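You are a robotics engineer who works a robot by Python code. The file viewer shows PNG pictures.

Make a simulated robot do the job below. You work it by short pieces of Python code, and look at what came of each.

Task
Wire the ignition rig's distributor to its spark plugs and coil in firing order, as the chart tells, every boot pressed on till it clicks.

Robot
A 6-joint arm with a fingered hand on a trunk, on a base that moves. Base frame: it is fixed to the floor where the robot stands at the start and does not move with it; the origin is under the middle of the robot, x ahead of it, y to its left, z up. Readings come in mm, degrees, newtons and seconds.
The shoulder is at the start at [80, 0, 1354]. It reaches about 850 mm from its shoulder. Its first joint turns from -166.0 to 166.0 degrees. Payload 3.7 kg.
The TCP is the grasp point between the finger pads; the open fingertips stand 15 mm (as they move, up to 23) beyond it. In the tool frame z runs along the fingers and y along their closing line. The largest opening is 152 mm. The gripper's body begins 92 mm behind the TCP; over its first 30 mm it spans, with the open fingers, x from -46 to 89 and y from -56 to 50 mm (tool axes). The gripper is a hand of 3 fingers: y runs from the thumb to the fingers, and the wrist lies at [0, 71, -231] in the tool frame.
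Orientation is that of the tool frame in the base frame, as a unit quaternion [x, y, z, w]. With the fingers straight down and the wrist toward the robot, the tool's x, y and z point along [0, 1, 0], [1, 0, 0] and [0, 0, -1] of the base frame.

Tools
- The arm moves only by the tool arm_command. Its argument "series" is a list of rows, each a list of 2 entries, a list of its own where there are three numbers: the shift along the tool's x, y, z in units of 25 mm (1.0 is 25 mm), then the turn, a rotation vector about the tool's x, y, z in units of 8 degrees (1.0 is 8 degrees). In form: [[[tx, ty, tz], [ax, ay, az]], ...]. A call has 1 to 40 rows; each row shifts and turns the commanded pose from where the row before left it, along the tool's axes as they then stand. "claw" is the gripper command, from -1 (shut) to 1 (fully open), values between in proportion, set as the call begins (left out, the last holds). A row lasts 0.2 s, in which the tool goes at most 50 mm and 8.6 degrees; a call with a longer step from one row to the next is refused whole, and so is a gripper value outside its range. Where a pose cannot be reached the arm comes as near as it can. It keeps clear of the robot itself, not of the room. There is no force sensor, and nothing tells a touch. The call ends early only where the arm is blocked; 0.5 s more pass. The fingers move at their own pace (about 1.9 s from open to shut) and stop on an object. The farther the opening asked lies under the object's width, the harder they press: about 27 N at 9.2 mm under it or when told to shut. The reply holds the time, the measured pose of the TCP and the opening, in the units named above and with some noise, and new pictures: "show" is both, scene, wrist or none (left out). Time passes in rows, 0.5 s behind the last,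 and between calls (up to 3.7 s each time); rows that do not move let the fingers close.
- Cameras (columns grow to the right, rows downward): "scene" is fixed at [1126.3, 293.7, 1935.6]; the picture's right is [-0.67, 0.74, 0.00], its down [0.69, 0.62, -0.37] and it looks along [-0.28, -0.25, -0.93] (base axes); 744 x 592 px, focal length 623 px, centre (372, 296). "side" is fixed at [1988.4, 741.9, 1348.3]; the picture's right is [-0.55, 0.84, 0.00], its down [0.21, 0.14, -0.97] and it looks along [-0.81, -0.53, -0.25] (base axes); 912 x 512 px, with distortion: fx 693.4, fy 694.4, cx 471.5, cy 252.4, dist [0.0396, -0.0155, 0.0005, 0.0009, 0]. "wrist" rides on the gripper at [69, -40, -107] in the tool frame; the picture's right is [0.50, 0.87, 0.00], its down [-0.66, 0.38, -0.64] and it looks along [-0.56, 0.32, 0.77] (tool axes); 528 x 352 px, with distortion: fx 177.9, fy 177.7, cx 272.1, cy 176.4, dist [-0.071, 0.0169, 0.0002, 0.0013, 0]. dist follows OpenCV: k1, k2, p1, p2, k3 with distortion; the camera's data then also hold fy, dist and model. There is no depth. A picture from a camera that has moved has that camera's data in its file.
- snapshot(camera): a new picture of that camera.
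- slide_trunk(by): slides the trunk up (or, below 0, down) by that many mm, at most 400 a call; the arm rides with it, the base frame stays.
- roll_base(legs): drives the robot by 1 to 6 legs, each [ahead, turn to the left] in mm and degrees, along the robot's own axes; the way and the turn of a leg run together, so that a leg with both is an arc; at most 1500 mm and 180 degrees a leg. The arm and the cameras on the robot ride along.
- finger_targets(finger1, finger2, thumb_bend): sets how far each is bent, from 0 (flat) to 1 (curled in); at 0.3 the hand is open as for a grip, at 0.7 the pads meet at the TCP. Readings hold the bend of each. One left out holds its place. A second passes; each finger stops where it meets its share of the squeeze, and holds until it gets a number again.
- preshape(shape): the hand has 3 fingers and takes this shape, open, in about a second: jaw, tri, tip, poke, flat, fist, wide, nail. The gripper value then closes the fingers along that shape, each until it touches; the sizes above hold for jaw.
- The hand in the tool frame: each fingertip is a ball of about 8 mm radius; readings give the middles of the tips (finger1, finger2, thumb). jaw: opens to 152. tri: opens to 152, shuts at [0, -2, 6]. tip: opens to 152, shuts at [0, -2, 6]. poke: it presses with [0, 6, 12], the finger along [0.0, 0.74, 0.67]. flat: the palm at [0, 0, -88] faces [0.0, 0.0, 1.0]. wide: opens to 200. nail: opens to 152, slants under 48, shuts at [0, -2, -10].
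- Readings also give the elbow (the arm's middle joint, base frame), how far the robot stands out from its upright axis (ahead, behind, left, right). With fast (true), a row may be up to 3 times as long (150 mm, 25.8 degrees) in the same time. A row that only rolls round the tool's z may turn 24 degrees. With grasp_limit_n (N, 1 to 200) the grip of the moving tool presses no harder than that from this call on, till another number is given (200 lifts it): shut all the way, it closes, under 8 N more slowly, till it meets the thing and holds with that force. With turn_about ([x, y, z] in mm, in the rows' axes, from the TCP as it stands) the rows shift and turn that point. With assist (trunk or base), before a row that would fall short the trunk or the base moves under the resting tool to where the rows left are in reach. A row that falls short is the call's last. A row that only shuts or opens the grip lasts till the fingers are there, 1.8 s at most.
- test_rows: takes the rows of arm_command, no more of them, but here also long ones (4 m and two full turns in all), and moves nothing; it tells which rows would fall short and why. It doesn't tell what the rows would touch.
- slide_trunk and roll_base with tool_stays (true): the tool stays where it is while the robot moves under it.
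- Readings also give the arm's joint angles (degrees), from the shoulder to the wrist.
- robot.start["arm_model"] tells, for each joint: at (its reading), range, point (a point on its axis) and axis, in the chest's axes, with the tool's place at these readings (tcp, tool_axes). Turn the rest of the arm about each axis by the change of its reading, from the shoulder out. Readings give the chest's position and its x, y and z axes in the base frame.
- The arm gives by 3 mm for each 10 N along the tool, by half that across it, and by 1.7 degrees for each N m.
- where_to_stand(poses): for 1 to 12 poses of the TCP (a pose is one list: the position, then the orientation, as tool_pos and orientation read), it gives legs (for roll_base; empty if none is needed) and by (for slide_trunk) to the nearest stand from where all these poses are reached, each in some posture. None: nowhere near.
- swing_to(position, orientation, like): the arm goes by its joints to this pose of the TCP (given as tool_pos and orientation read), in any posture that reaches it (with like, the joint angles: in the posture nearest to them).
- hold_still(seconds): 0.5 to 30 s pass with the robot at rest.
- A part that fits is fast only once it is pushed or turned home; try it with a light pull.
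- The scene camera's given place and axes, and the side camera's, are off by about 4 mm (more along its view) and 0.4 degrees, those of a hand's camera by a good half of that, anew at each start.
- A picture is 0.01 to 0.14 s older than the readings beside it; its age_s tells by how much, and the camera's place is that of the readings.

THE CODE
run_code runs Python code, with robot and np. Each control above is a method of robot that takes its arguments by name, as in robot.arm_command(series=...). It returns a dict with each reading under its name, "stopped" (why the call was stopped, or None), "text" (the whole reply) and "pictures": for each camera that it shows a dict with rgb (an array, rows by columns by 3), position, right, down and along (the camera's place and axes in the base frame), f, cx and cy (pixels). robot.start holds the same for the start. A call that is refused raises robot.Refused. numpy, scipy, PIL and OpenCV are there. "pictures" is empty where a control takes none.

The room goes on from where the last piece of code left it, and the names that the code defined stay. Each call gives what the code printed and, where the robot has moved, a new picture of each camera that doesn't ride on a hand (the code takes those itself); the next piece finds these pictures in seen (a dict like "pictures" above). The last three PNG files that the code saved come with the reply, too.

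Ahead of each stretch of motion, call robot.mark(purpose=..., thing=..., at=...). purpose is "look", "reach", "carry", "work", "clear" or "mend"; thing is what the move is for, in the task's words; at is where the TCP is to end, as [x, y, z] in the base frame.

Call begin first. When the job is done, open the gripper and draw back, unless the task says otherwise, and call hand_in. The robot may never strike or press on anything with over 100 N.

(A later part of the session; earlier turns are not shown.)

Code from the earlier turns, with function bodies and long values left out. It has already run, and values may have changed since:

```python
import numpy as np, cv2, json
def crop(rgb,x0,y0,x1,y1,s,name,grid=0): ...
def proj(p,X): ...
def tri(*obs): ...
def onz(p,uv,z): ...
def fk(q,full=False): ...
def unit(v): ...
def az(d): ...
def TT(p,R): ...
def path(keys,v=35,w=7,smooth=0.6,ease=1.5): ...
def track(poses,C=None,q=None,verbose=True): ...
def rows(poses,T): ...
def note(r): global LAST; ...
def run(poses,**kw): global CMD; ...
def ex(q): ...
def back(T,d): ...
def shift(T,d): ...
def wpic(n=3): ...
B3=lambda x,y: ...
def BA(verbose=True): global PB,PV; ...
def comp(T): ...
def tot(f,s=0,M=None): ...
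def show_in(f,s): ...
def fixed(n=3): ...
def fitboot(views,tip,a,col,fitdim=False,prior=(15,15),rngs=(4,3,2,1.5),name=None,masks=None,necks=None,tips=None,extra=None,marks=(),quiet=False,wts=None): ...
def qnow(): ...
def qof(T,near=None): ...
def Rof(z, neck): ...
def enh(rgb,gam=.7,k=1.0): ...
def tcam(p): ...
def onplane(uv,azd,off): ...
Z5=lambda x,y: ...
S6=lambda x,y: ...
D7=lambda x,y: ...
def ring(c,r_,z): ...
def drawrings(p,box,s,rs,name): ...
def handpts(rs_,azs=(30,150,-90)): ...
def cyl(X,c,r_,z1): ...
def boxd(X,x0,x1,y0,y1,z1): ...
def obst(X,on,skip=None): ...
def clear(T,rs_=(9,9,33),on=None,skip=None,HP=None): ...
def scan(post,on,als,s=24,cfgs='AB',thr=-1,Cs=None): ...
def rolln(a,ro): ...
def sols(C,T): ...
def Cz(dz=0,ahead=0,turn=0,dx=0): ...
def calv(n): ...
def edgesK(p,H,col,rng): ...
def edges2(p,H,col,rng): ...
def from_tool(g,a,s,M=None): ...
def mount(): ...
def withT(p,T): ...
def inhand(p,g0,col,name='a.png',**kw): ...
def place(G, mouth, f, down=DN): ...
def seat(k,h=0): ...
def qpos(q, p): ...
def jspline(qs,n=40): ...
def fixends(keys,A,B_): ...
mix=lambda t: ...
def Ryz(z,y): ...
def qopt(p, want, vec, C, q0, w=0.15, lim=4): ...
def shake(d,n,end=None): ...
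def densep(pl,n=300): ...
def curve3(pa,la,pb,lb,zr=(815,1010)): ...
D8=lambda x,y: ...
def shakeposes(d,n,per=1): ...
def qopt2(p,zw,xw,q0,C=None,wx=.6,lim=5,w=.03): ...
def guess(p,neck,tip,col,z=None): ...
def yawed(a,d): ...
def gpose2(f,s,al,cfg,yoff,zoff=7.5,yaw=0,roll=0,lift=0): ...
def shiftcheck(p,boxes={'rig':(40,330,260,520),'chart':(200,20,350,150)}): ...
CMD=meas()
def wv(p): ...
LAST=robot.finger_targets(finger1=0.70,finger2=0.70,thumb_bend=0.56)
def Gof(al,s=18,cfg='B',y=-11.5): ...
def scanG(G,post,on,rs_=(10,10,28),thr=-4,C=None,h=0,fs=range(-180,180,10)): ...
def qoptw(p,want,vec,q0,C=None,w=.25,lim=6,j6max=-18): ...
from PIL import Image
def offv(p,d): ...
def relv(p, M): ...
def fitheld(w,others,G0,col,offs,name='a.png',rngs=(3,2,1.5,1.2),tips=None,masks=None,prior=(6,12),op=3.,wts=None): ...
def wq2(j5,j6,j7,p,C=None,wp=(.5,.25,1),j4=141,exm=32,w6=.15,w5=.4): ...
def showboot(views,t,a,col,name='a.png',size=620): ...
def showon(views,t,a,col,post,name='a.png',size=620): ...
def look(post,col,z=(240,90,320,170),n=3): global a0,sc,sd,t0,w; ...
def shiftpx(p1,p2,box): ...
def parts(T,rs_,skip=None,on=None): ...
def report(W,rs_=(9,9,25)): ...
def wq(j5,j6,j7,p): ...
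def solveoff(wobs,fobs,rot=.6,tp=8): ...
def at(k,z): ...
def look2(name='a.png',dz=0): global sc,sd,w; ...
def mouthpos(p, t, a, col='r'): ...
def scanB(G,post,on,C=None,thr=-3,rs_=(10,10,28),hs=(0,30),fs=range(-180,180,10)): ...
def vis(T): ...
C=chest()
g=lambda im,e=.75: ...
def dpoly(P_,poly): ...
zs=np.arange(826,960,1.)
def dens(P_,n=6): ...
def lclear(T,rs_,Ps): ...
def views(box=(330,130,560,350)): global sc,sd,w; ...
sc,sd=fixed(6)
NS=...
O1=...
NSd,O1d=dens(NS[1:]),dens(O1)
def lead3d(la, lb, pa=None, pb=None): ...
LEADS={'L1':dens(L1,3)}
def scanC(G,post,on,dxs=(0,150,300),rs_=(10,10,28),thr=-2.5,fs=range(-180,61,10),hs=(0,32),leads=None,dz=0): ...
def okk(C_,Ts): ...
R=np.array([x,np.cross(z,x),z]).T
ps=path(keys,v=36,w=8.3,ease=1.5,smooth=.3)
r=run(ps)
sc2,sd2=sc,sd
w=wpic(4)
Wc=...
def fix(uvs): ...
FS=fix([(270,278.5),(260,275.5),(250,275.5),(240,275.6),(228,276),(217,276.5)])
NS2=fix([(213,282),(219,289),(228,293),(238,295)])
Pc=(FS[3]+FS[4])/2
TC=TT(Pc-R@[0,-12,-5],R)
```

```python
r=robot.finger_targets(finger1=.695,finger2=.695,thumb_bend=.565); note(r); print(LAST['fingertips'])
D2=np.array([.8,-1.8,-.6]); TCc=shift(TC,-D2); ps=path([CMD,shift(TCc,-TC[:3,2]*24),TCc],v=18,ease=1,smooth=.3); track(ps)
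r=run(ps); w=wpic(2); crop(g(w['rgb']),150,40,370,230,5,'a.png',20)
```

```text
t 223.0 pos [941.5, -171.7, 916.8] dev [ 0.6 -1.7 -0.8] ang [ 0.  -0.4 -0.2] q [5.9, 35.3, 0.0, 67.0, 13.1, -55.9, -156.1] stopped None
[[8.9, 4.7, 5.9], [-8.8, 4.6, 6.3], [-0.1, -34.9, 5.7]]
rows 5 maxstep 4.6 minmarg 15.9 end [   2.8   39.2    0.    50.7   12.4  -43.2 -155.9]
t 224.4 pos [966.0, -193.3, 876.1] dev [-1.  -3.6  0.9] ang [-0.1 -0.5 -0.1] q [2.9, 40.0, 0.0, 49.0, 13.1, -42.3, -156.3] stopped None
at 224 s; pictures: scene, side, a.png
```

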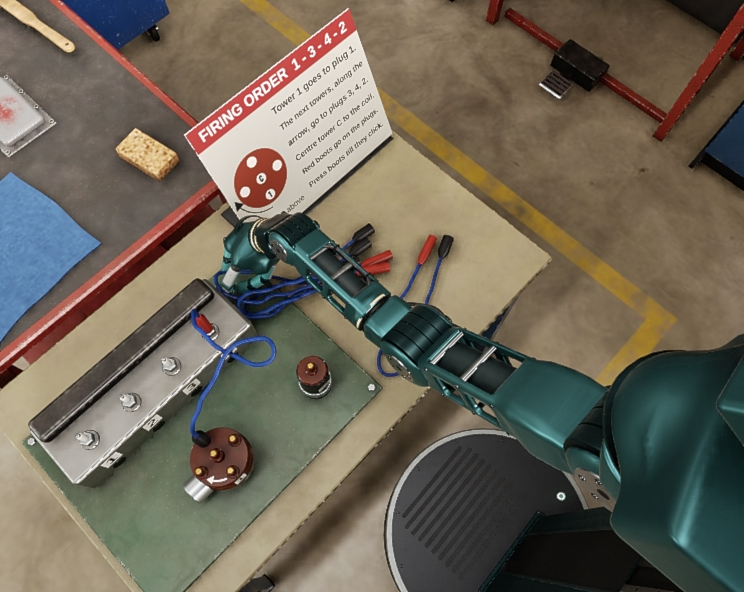

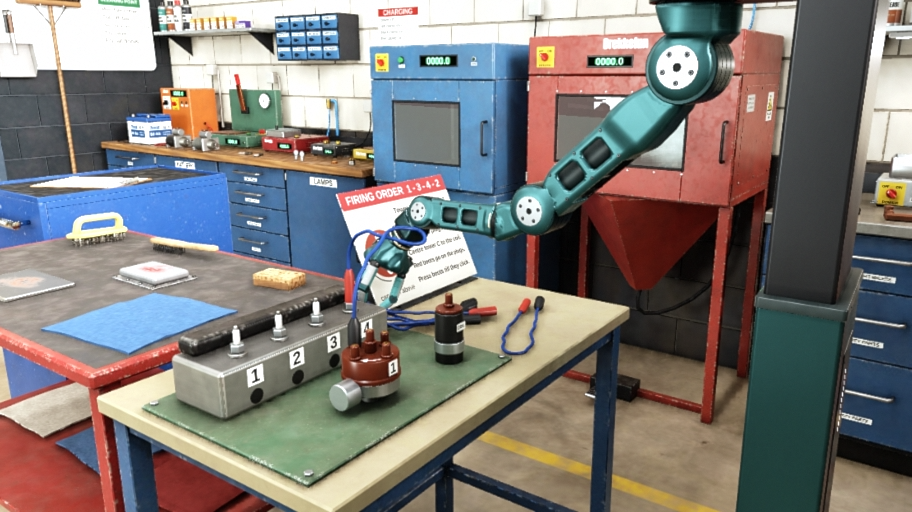

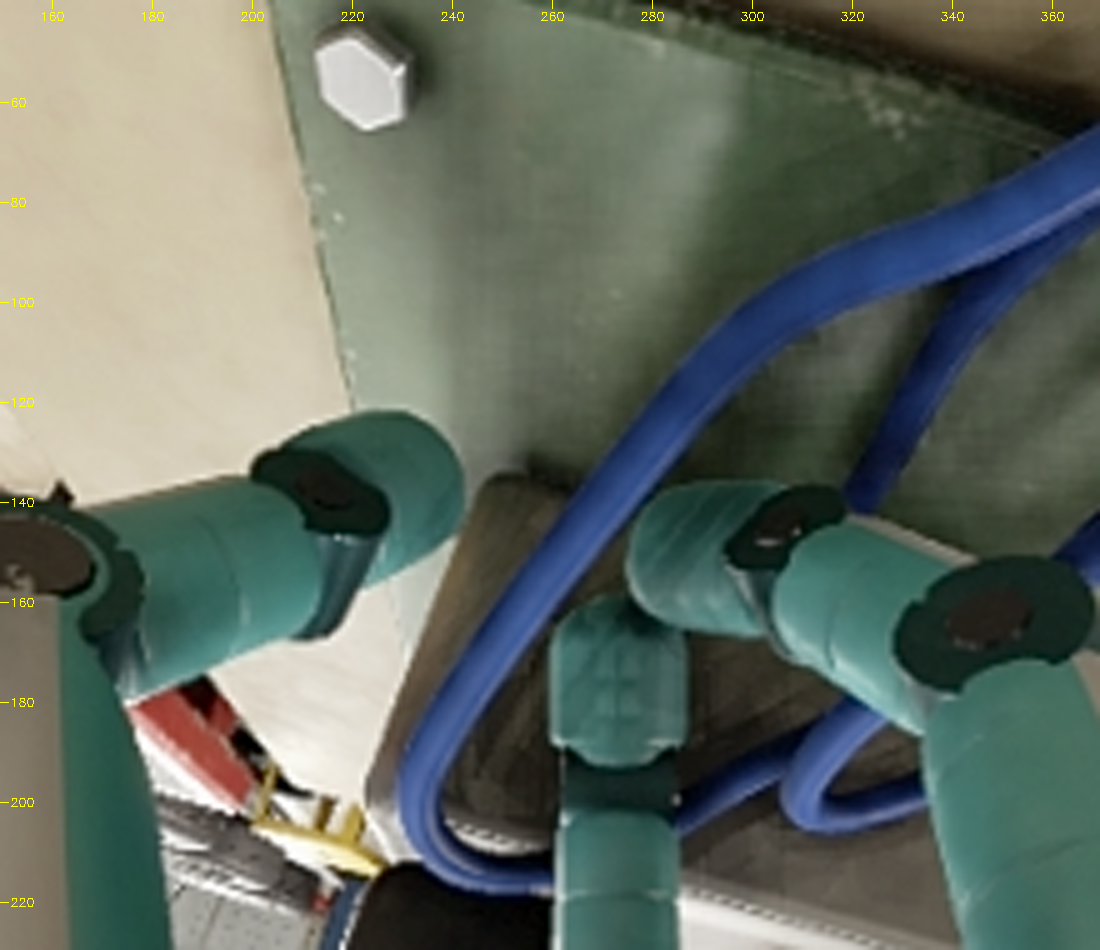

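```python
r=robot.finger_targets(finger1=.70,finger2=.70,thumb_bend=.70); note(r); print(LAST['fingertips'])
q0=qnow()
W=[q0,wq(12,-50,-155,(980,-200,925)),wq(11,-60,-153,(980,-195,990)),wq(8,-70,-150,(945,-170,1065)),wq(4,-78,-148,(900,-140,1125))]
for q in W: T=C@fk(q); print(q,T[:3,2],T[:3,0],clear(T,(9,9,12)),lclear(T,(9,9,12),LEADS['L1']))
keys=fixends(jspline(W,40),CMD,C@fk(W[-1])); ps=path(keys,v=24,w=6,ease=1.5,smooth=.3); ok,ms,qq=track(ps); t=robot.test_rows(series=rows(ps,CMD))['text']; print(t)
if ok and t.startswith('every'):
    robot.mark(purpose="work",thing="draw the coil lead out of the bundle by its bend",at=[860,-110,1190])
    r=run(ps); views()
```

```text
t 225.3 pos [967.5, -192.9, 875.0] dev [ 0.5 -3.2 -0.2] ang [-0.1 -0.5 -0.2] q [2.9, 40.0, 0.0, 49.0, 13.0, -42.2, -156.2] stopped None
[[8.1, 5.2, 7.5], [-8.1, 3.4, 6.1], [-0.7, -10.0, 7.1]]
[   2.9   40.     0.    49.    13.   -42.2 -156.2] [ 0.5 -0.2 -0.9] [-0.8  0.3 -0.5] (11.1, 'block', 'f2') 97.8
[   1.8   40.3    0.    58.4   12.   -50.  -155. ] [ 0.5 -0.2 -0.9] [-0.8  0.3 -0.5] (10.1, 'cover', 'f2') 69.7
[   1.9   38.     0.    75.1   11.   -60.  -153. ] [ 0.5 -0.3 -0.9] [-0.8  0.2 -0.5] (54.7, 'cover', 'f1') 68.8
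[   4.6   82.1    0.     4.4    8.   -70.  -150. ] [ 0.5  0.3 -0.8] [-0.8  0.5 -0.3] (103.3, 'chart', 'th') 115.9
[   8.1   91.6    0.    -4.3    4.   -78.  -148. ] [ 0.5  0.4 -0.8] [-0.8  0.6 -0.1] (154.0, 'chart', 'th') 173.5
rows 17 maxstep 12.1 minmarg 16.1 end [   8.2   76.1    0.    31.2    4.   -97.9 -146.7]
every row is in reach
fingertips at the last pose, as now bent (base frame): [[899.0, -131.0, 1119.0], [910.0, -141.0, 1122.0], [898.0, -146.0, 1112.0]]
t 229.2 pos [901.1, -142.9, 1123.7] dev [ 2.1 -3.1 -0.3] ang [ 0.1 -0.  -0.2] q [8.0, 77.5, 0.0, 28.4, 3.9, -96.6, -146.5] stopped None
at 229 s; pictures: scene, side, c.png, b.png
```

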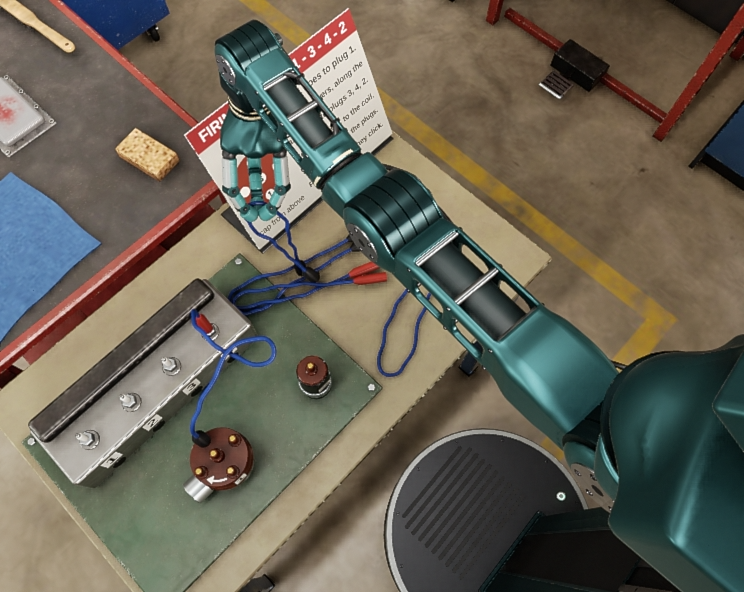

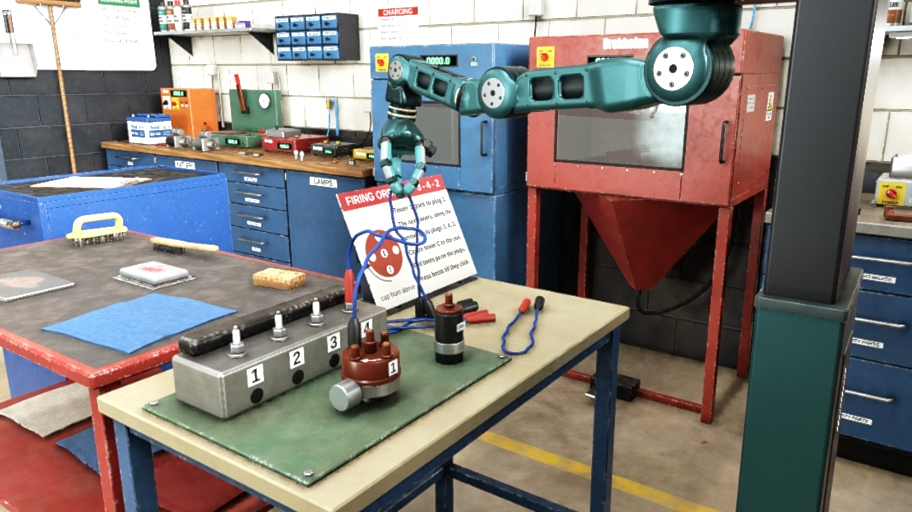

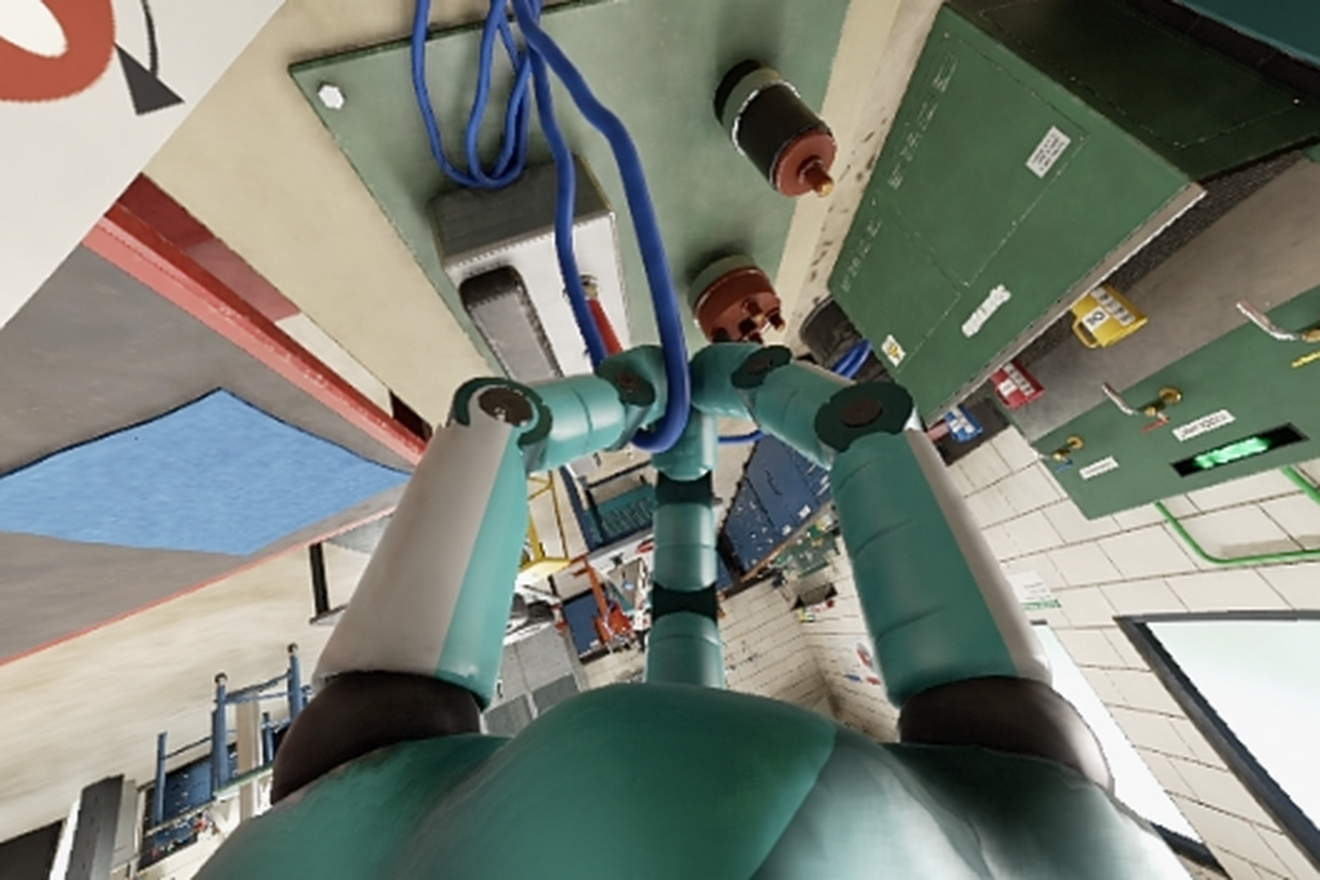

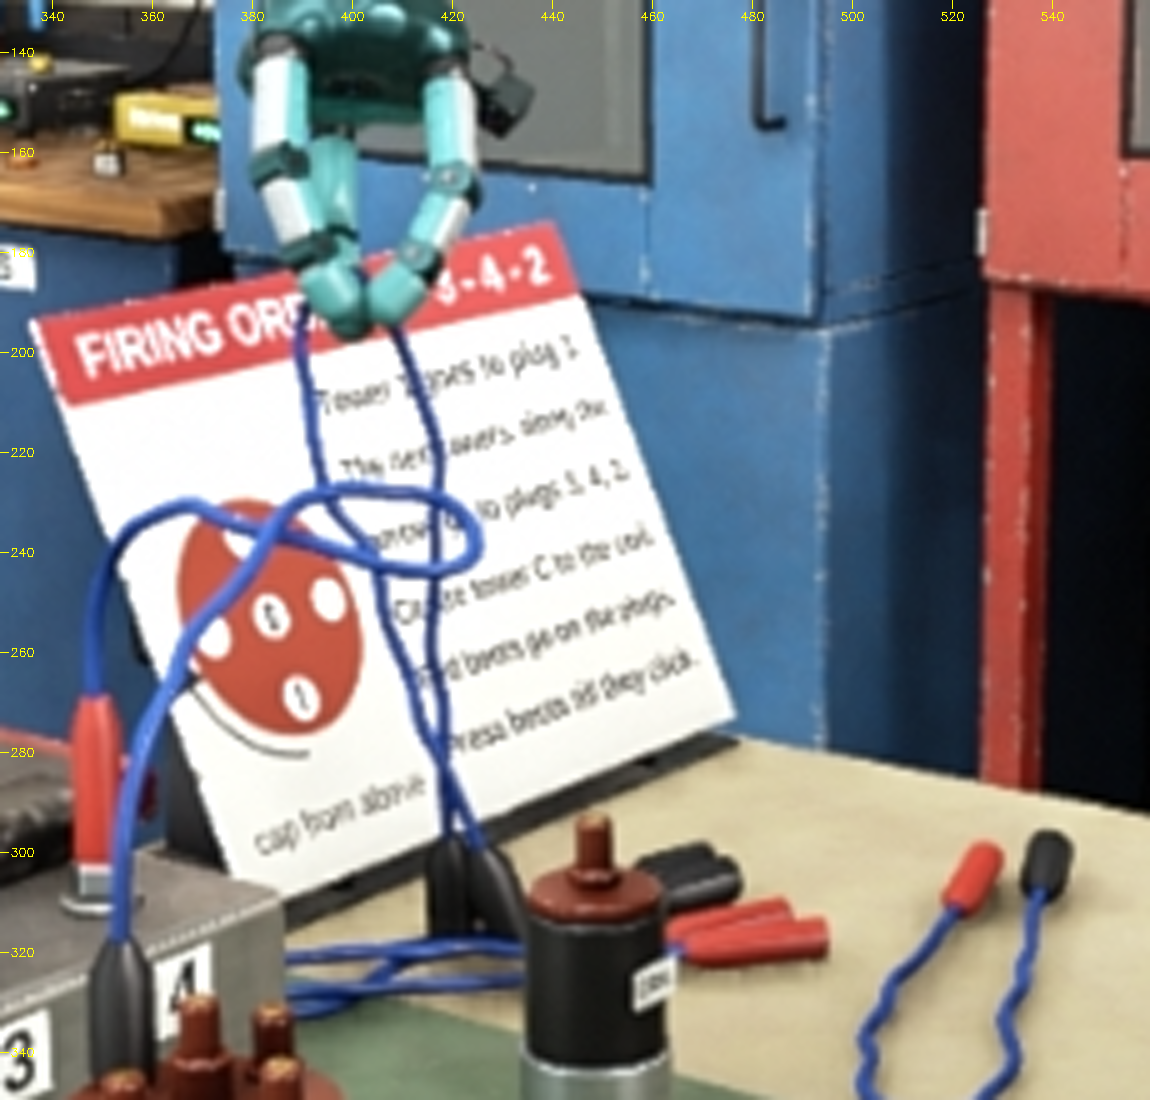

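```python
sc,sd=fixed(3); crop(g(sc['rgb']),220,200,470,400,6,'a.png',10)
for uv in [(303,273),(316,278)]: print(onz(sc,uv,835))
print(tri((sc,(305,275)),(sd,(419,316))),tri((sc,(317,279)),(sd,(431,315))))
q0=qnow(); W=[q0]
for p,zw,a_ in [((885,-110,1180),(.4,-.1,-.9),130),((855,-25,1180),(.2,-.45,-.85),100),((862,-8,1125),(.1,-.5,-.85),85),((930,50,1085),(.05,-.5,-.85),65),((1005,112,1010),(.05,-.45,-.9),50),((1052,150,925),(.05,-.35,-.95),42),((1068,163,872),(.05,-.25,-.97),40)]:
    xw=az(a_); zw=unit(zw); xw=xw+np.array([0,0,-(xw@zw)/zw[2]])
    q,T=qopt2(np.array(p,float),zw,xw,W[-1],lim=7); W.append(q); print(q,T[:3,3],T[:3,2]*100,T[:3,0]*100,round(ex(q)),clear(T,(9,9,12)),lclear(T,(9,9,12),LEADS['L1']))
keys=fixends(jspline(W,70),CMD,C@fk(W[-1])); ps=path(keys,v=30,w=7.5,ease=2,smooth=.3); ok,ms,qq=track(ps); t=robot.test_rows(series=rows(ps[:40],CMD))['text']; print(t)
```

```text
[ 860.7 -128.6  835. ]
[ 851.3 -102.8  835. ]
(array([ 864.8, -125.4,  839.8]), [np.float64(5.046934976185301), np.float64(5.046934976185322)]) (array([ 856.1, -100.4,  844.4]), [np.float64(4.42833095233262), np.float64(4.428330952332617)])
[  10.1   84.8    0.    22.     1.  -108.  -137.6] [ 884.6 -112.5 1180. ] [ 51.9  41.3 -74.8] [-62.2  78.3   0.1] 418 (201.6, 'chart', 'palm') 190.6
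[  19.    31.6    0.   140.     7.5 -108.  -134.1] [ 854.4  -26.9 1178.8] [ 37.4 -56.9 -73.2] [-61.   44.3 -65.7] 277 (250.1, 'coil', 'f1') 186.1
[  15.8   23.8    0.   140.    -1.2 -108.  -128.6] [ 861.1  -11.3 1122.9] [ 36.3 -53.1 -76.5] [-47.9  59.8 -64.3] 243 (199.0, 'coil', 'f1') 153.4
[  24.5   10.3    0.   140.    26.6 -108.  -106.1] [ 929.1   47.4 1082.8] [ 74.8 -42.  -51.4] [-11.6  68.  -72.4] 167 (123.8, 'coil', 'f1') 88.8
[  15.3   -8.8    0.   140.    24.7 -108.   -73.7] [1004.7  109.5 1006.8] [ 79.7 -46.6 -38.5] [ 36.3  87.8 -31.1] 63 (59.4, 'coilbody', 'th') 82.4
[ -37.   -17.2    0.   138.2  -23.5 -108.   -30.6] [1051.7  149.6  923.9] [ 40.6 -62.1 -67. ] [ 48.3  76.9 -42. ] 26 (71.0, 'coilbody', 'f2') 134.2
[ -36.9  -16.2    0.   128.8  -11.6 -108.   -12.3] [1067.7  163.   871. ] [ 38.  -57.9 -72.1] [ 68.7  69.9 -20. ] 31 (32.0, 'table', 'th') 177.8
rows 35 maxstep 13.5 minmarg 4.9 end [ -37.   -16.3    0.   129.2  -11.6 -108.3  -12.2]
every row is in reach
fingertips at the last pose, as now bent (base frame): [[1080.0, 161.0, 869.0], [1069.0, 150.0, 872.0], [1066.0, 162.0, 862.0]]
at 229 s; pictures: scene, side, a.png
```

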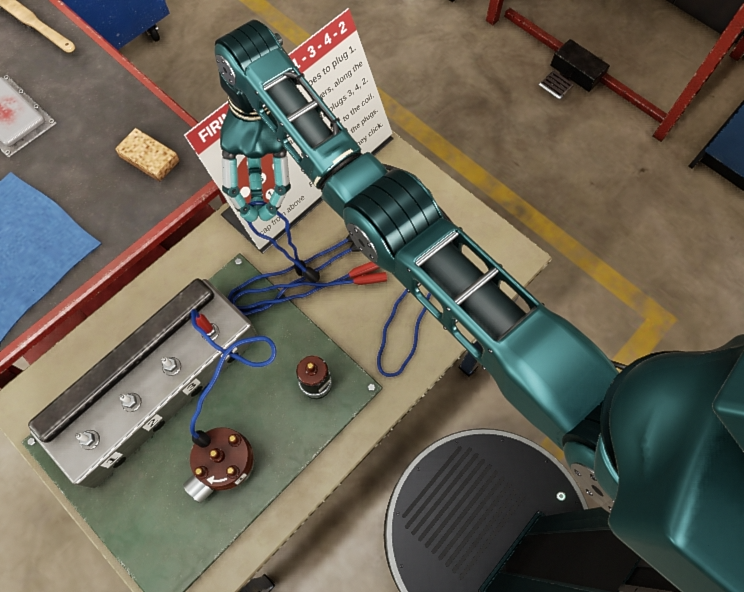

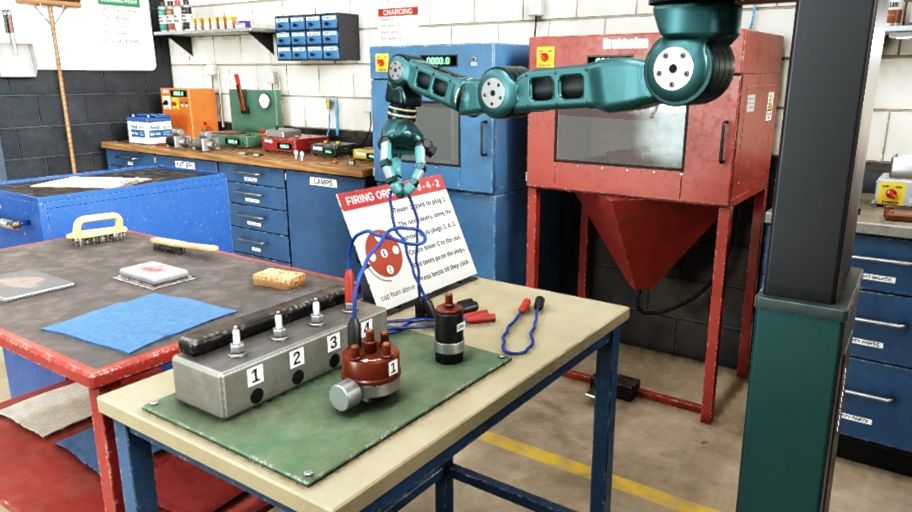

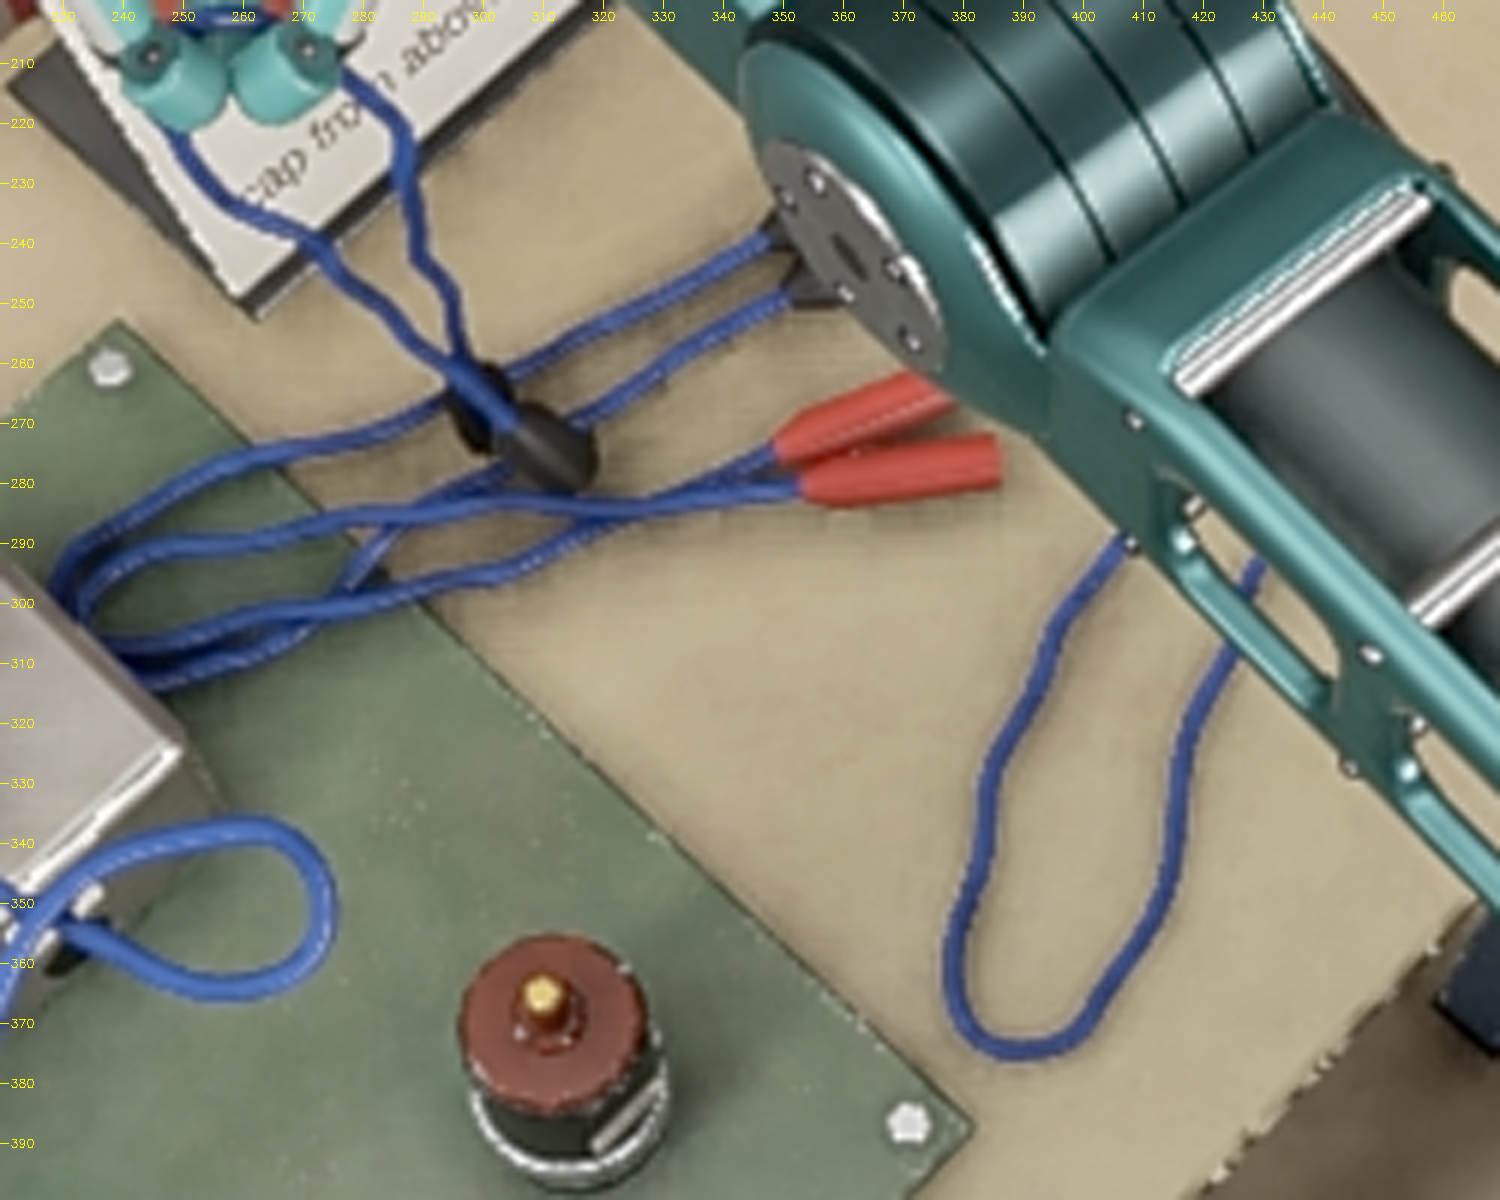

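```python
W=[q0,wq2(4,-100,-125,(890,-125,1180)),wq2(5,-103,-40,(875,-85,1190)),wq2(8,-103,50,(860,-45,1188)),wq2(10,-100,115,(850,-15,1165))]
for p,zw,a_ in [((858,-5,1122),(-.25,-.45,-.85),215),((928,48,1082),(-.2,-.4,-.9),217),((1002,108,1008),(-.15,-.3,-.95),218),((1048,145,925),(-.1,-.2,-.97),220),((1064,158,872),(-.08,-.15,-.98),220)]:
    xw=az(a_); zw=unit(zw); xw=xw+np.array([0,0,-(xw@zw)/zw[2]])
    q,T=qopt2(np.array(p,float),zw,xw,W[-1],lim=7); W.append(q)
for q in W: T=C@fk(q); print(q,T[:3,3],T[:3,2]*100,T[:3,0]*100,round(ex(q)),clear(T,(9,9,12)),lclear(T,(9,9,12),LEADS['L1']))
kA=fixends(jspline(W[:5],70),CMD,C@fk(W[4])); pa=path(kA,v=30,w=8.3,ease=2,smooth=.3); ok,ms,qq=track(pa); print(min(lclear(T,(9,9,12),LEADS['L1']) for T in pa),min(T[2,2] for T in pa),max(T[2,2] for T in pa)); t=robot.test_rows(series=rows(pa[:40],CMD))['text']; print(t)
```

```text
[   8.    77.5    0.    28.4    3.9  -96.6 -146.5] [ 899.5 -141.7 1124.8] [ 45.2  35.8 -81.7] [-76.1  63.2 -14.4] 417 (152.6, 'chart', 'th') 173.6
[  12.    41.3    0.   115.1    4.  -100.  -125. ] [ 889.4 -123.9 1181.1] [ 48.4 -50.3 -71.6] [-48.8  52.3 -69.8] 326 (221.9, 'chart', 'th') 186.5
[  13.3   19.1    0.   136.3    5.  -103.   -40. ] [ 874.4  -83.9 1191.1] [ 28.4 -95.7  -6.1] [ 83.2  27.7 -48.1] 221 (182.5, 'coil', 'cam') 137.8
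[  -0.6   19.3    0.   141.     3.8 -108.    50. ] [ 858.9  -63.1 1188.7] [-41.6 -89.6 -15.3] [ 66.5 -41.5  62. ] 226 (214.4, 'coil', 'palm') 129.4
[  -0.9   26.7    0.   141.     4.7 -108.   115. ] [ 848.8  -32.5 1165.6] [-51.2 -58.2 -63.2] [-38.6 -50.1  77.5] 265 (229.9, 'coil', 'f2') 159.2
[  13.    25.6    0.   140.    29.3 -108.   144.1] [ 857.2   -5.4 1122.4] [-15.  -45.4 -87.8] [-74.8 -52.9  40.1] 254 (194.7, 'coil', 'f2') 153.1
[  16.5   18.2    0.   140.    54.6 -108.   147.5] [ 927.1   46.9 1082. ] [ 17.1 -34.3 -92.4] [-59.  -78.6  18.3] 214 (124.5, 'coil', 'f2') 79.0
[  -4.9    8.5    0.   140.    32.  -108.   156.3] [1002.2  105.9 1006.5] [  8.   -8.8 -99.3] [-64.1 -76.8   1.6] 165 (59.6, 'coil', 'th') 49.4
[-32.3  -8.4   0.  136.4  -1.6 -82.  165. ] [1047.6  146.1  926.3] [ -9.5 -20.  -97.5] [-72.1 -66.1  20.6] 67 (67.7, 'coilbody', 'f1') 50.9
[-33.5 -11.5   0.  127.5   1.7 -72.1 165. ] [1063.6  159.1  873.3] [ -6.5 -14.9 -98.7] [-68.9 -70.8  15.2] 52 (40.0, 'table', 'f2') 78.6
rows 37 maxstep 13.1 minmarg 5.6 end [  -0.7   26.9    0.   141.3    4.9 -108.4  115.1]
108.3 -0.9004634183597271 0.051532016511671996
every row is in reach
fingertips at the last pose, as now bent (base frame): [[839.0, -39.0, 1167.0], [846.0, -32.0, 1155.0], [853.0, -44.0, 1161.0]]
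at 229 s; pictures: scene, side
```

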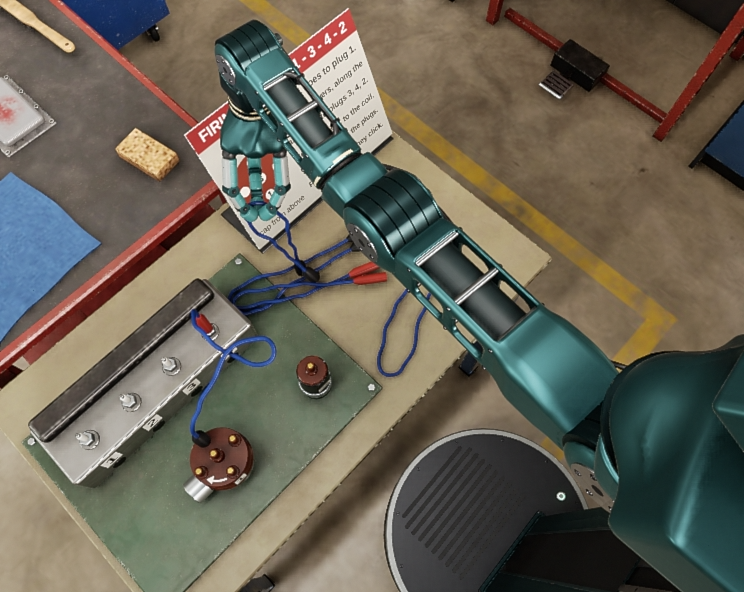

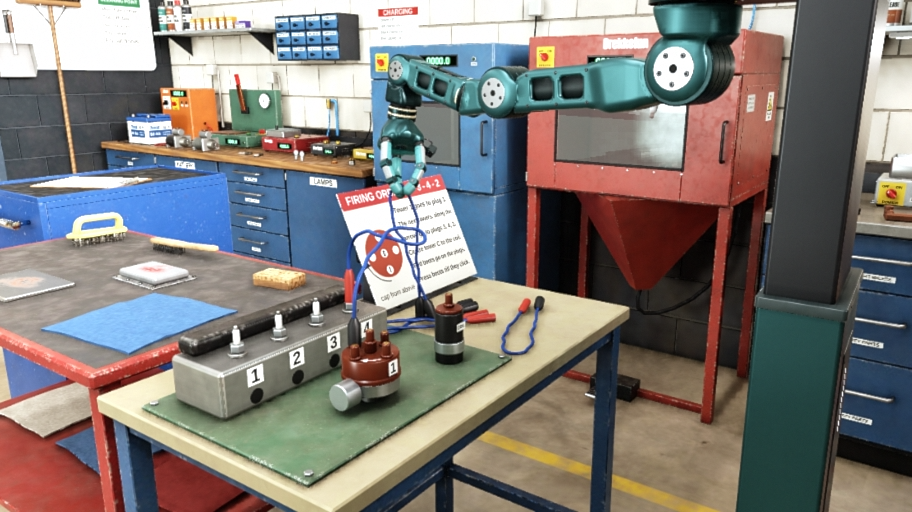

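```python
import inspect, time
sc,sd=fixed(3); w=wpic(2)
from PIL import Image
Image.fromarray(sc['rgb']).resize((1488,1184),Image.LANCZOS).save('a.png')
Image.fromarray(sd['rgb']).resize((1824,1024),Image.LANCZOS).save('b.png')
Image.fromarray(w['rgb']).resize((1056,704),Image.LANCZOS).save('c.png')
print(LAST['text'])
print(len(pa)); 
for T in pa[::3]: print(T[:3,3], T[:3,2]*100, T[:3,0]*100)
print(W)
```

```text
time_s: 229.2
tool_pos: [901.1, -142.9, 1123.7]
orientation: [0.304, 0.903, 0.253, 0.165]
gripper_width: 1.1
shape: fingers
bend: [0.69, 0.69, 0.7]
fingertips: [[8.1, 5.2, 7.5], [-8.0, 4.3, 7.2], [0.2, -8.8, 5.5]]
joint angles: [8.0, 77.5, 0.0, 28.4, 3.9, -96.6, -146.5]
elbow: [864.1, 84.4, 1312.7]
joints allow a turn about the tool's z of: [0.0, -30.0]
trunk travel left (down, up): [-715.0, 125.0]
robot x, y, heading: [905.1, 498.1, -89.3]
stands out: [736.0, 268.0, 304.0, 304.0]
chest position: [905.4, 500.5, 1353.4]
chest axes: [[0.0112, -0.9999, -0.0002], [0.9999, 0.0112, -0.0001], [0.0001, -0.0002, 1.0]]
37
[ 896.7 -145.7 1125.6] [ 44.8  32.4 -83.3] [-76.2  62.6 -16.6]
[ 880.1 -176.4 1153.5] [ 43.2  -5.3 -90. ] [-71.8  58.3 -37.9]
[ 884.2 -138.4 1183.9] [ 46.5 -44.7 -76.5] [-56.   52.1 -64.4]
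[ 903.5  -97.3 1166. ] [ 55.5 -61.7 -55.8] [-17.4  57.  -80.3]
[ 906.9  -85.5 1165.7] [ 54.8 -75.8 -35.4] [ 25.3  55.4 -79.3]
[ 893.   -82.  1176.1] [ 42.6 -88.9 -17. ] [ 63.3  42.7 -64.6]
[ 866.4  -84.1 1198.9] [ 21.5 -97.7  -1.8] [ 89.6  20.4 -39.4]
[ 861.1  -83.8 1214.2] [ -1.  -99.9   5.2] [99.9 -1.2 -4.1]
[ 868.   -76.9 1209.4] [-21.8 -97.6  -0.1] [ 92.1 -20.6  33. ]
[ 859.5  -63.2 1189.3] [-41.  -90.  -14.7] [ 67.6 -40.8  61.4]
[ 841.5  -48.  1171.7] [-54.4 -77.3 -32.5] [ 30.8 -54.5  78. ]
[ 840.3  -37.  1165.6] [-56.4 -64.7 -51.3] [-11.7 -55.2  82.5]
[ 848.8  -32.5 1165.6] [-51.2 -58.2 -63.2] [-38.6 -50.1  77.5]
[array([   8. ,   77.5,    0. ,   28.4,    3.9,  -96.6, -146.5]), array([  12. ,   41.3,    0. ,  115.1,    4. , -100. , -125. ]), array([  13.3,   19.1,    0. ,  136.3,    5. , -103. ,  -40. ]), array([  -0.6,   19.3,    0. ,  141. ,    3.8, -108. ,   50. ]), array([  -0.9,   26.7,    0. ,  141. ,    4.7, -108. ,  115. ]), array([  13. ,   25.6,    0. ,  140. ,   29.3, -108. ,  144.1]), array([  16.5,   18.2,    0. ,  140. ,   54.6, -108. ,  147.5]), array([  -4.9,    8.5,    0. ,  140. ,   32. , -108. ,  156.3]), array([-32.3,  -8.4,   0. , 136.4,  -1.6, -82. , 165. ]), array([-33.5, -11.5,   0. , 127.5,   1.7, -72.1, 165. ])]
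at 229 s; pictures: a.png, b.png, c.png
```

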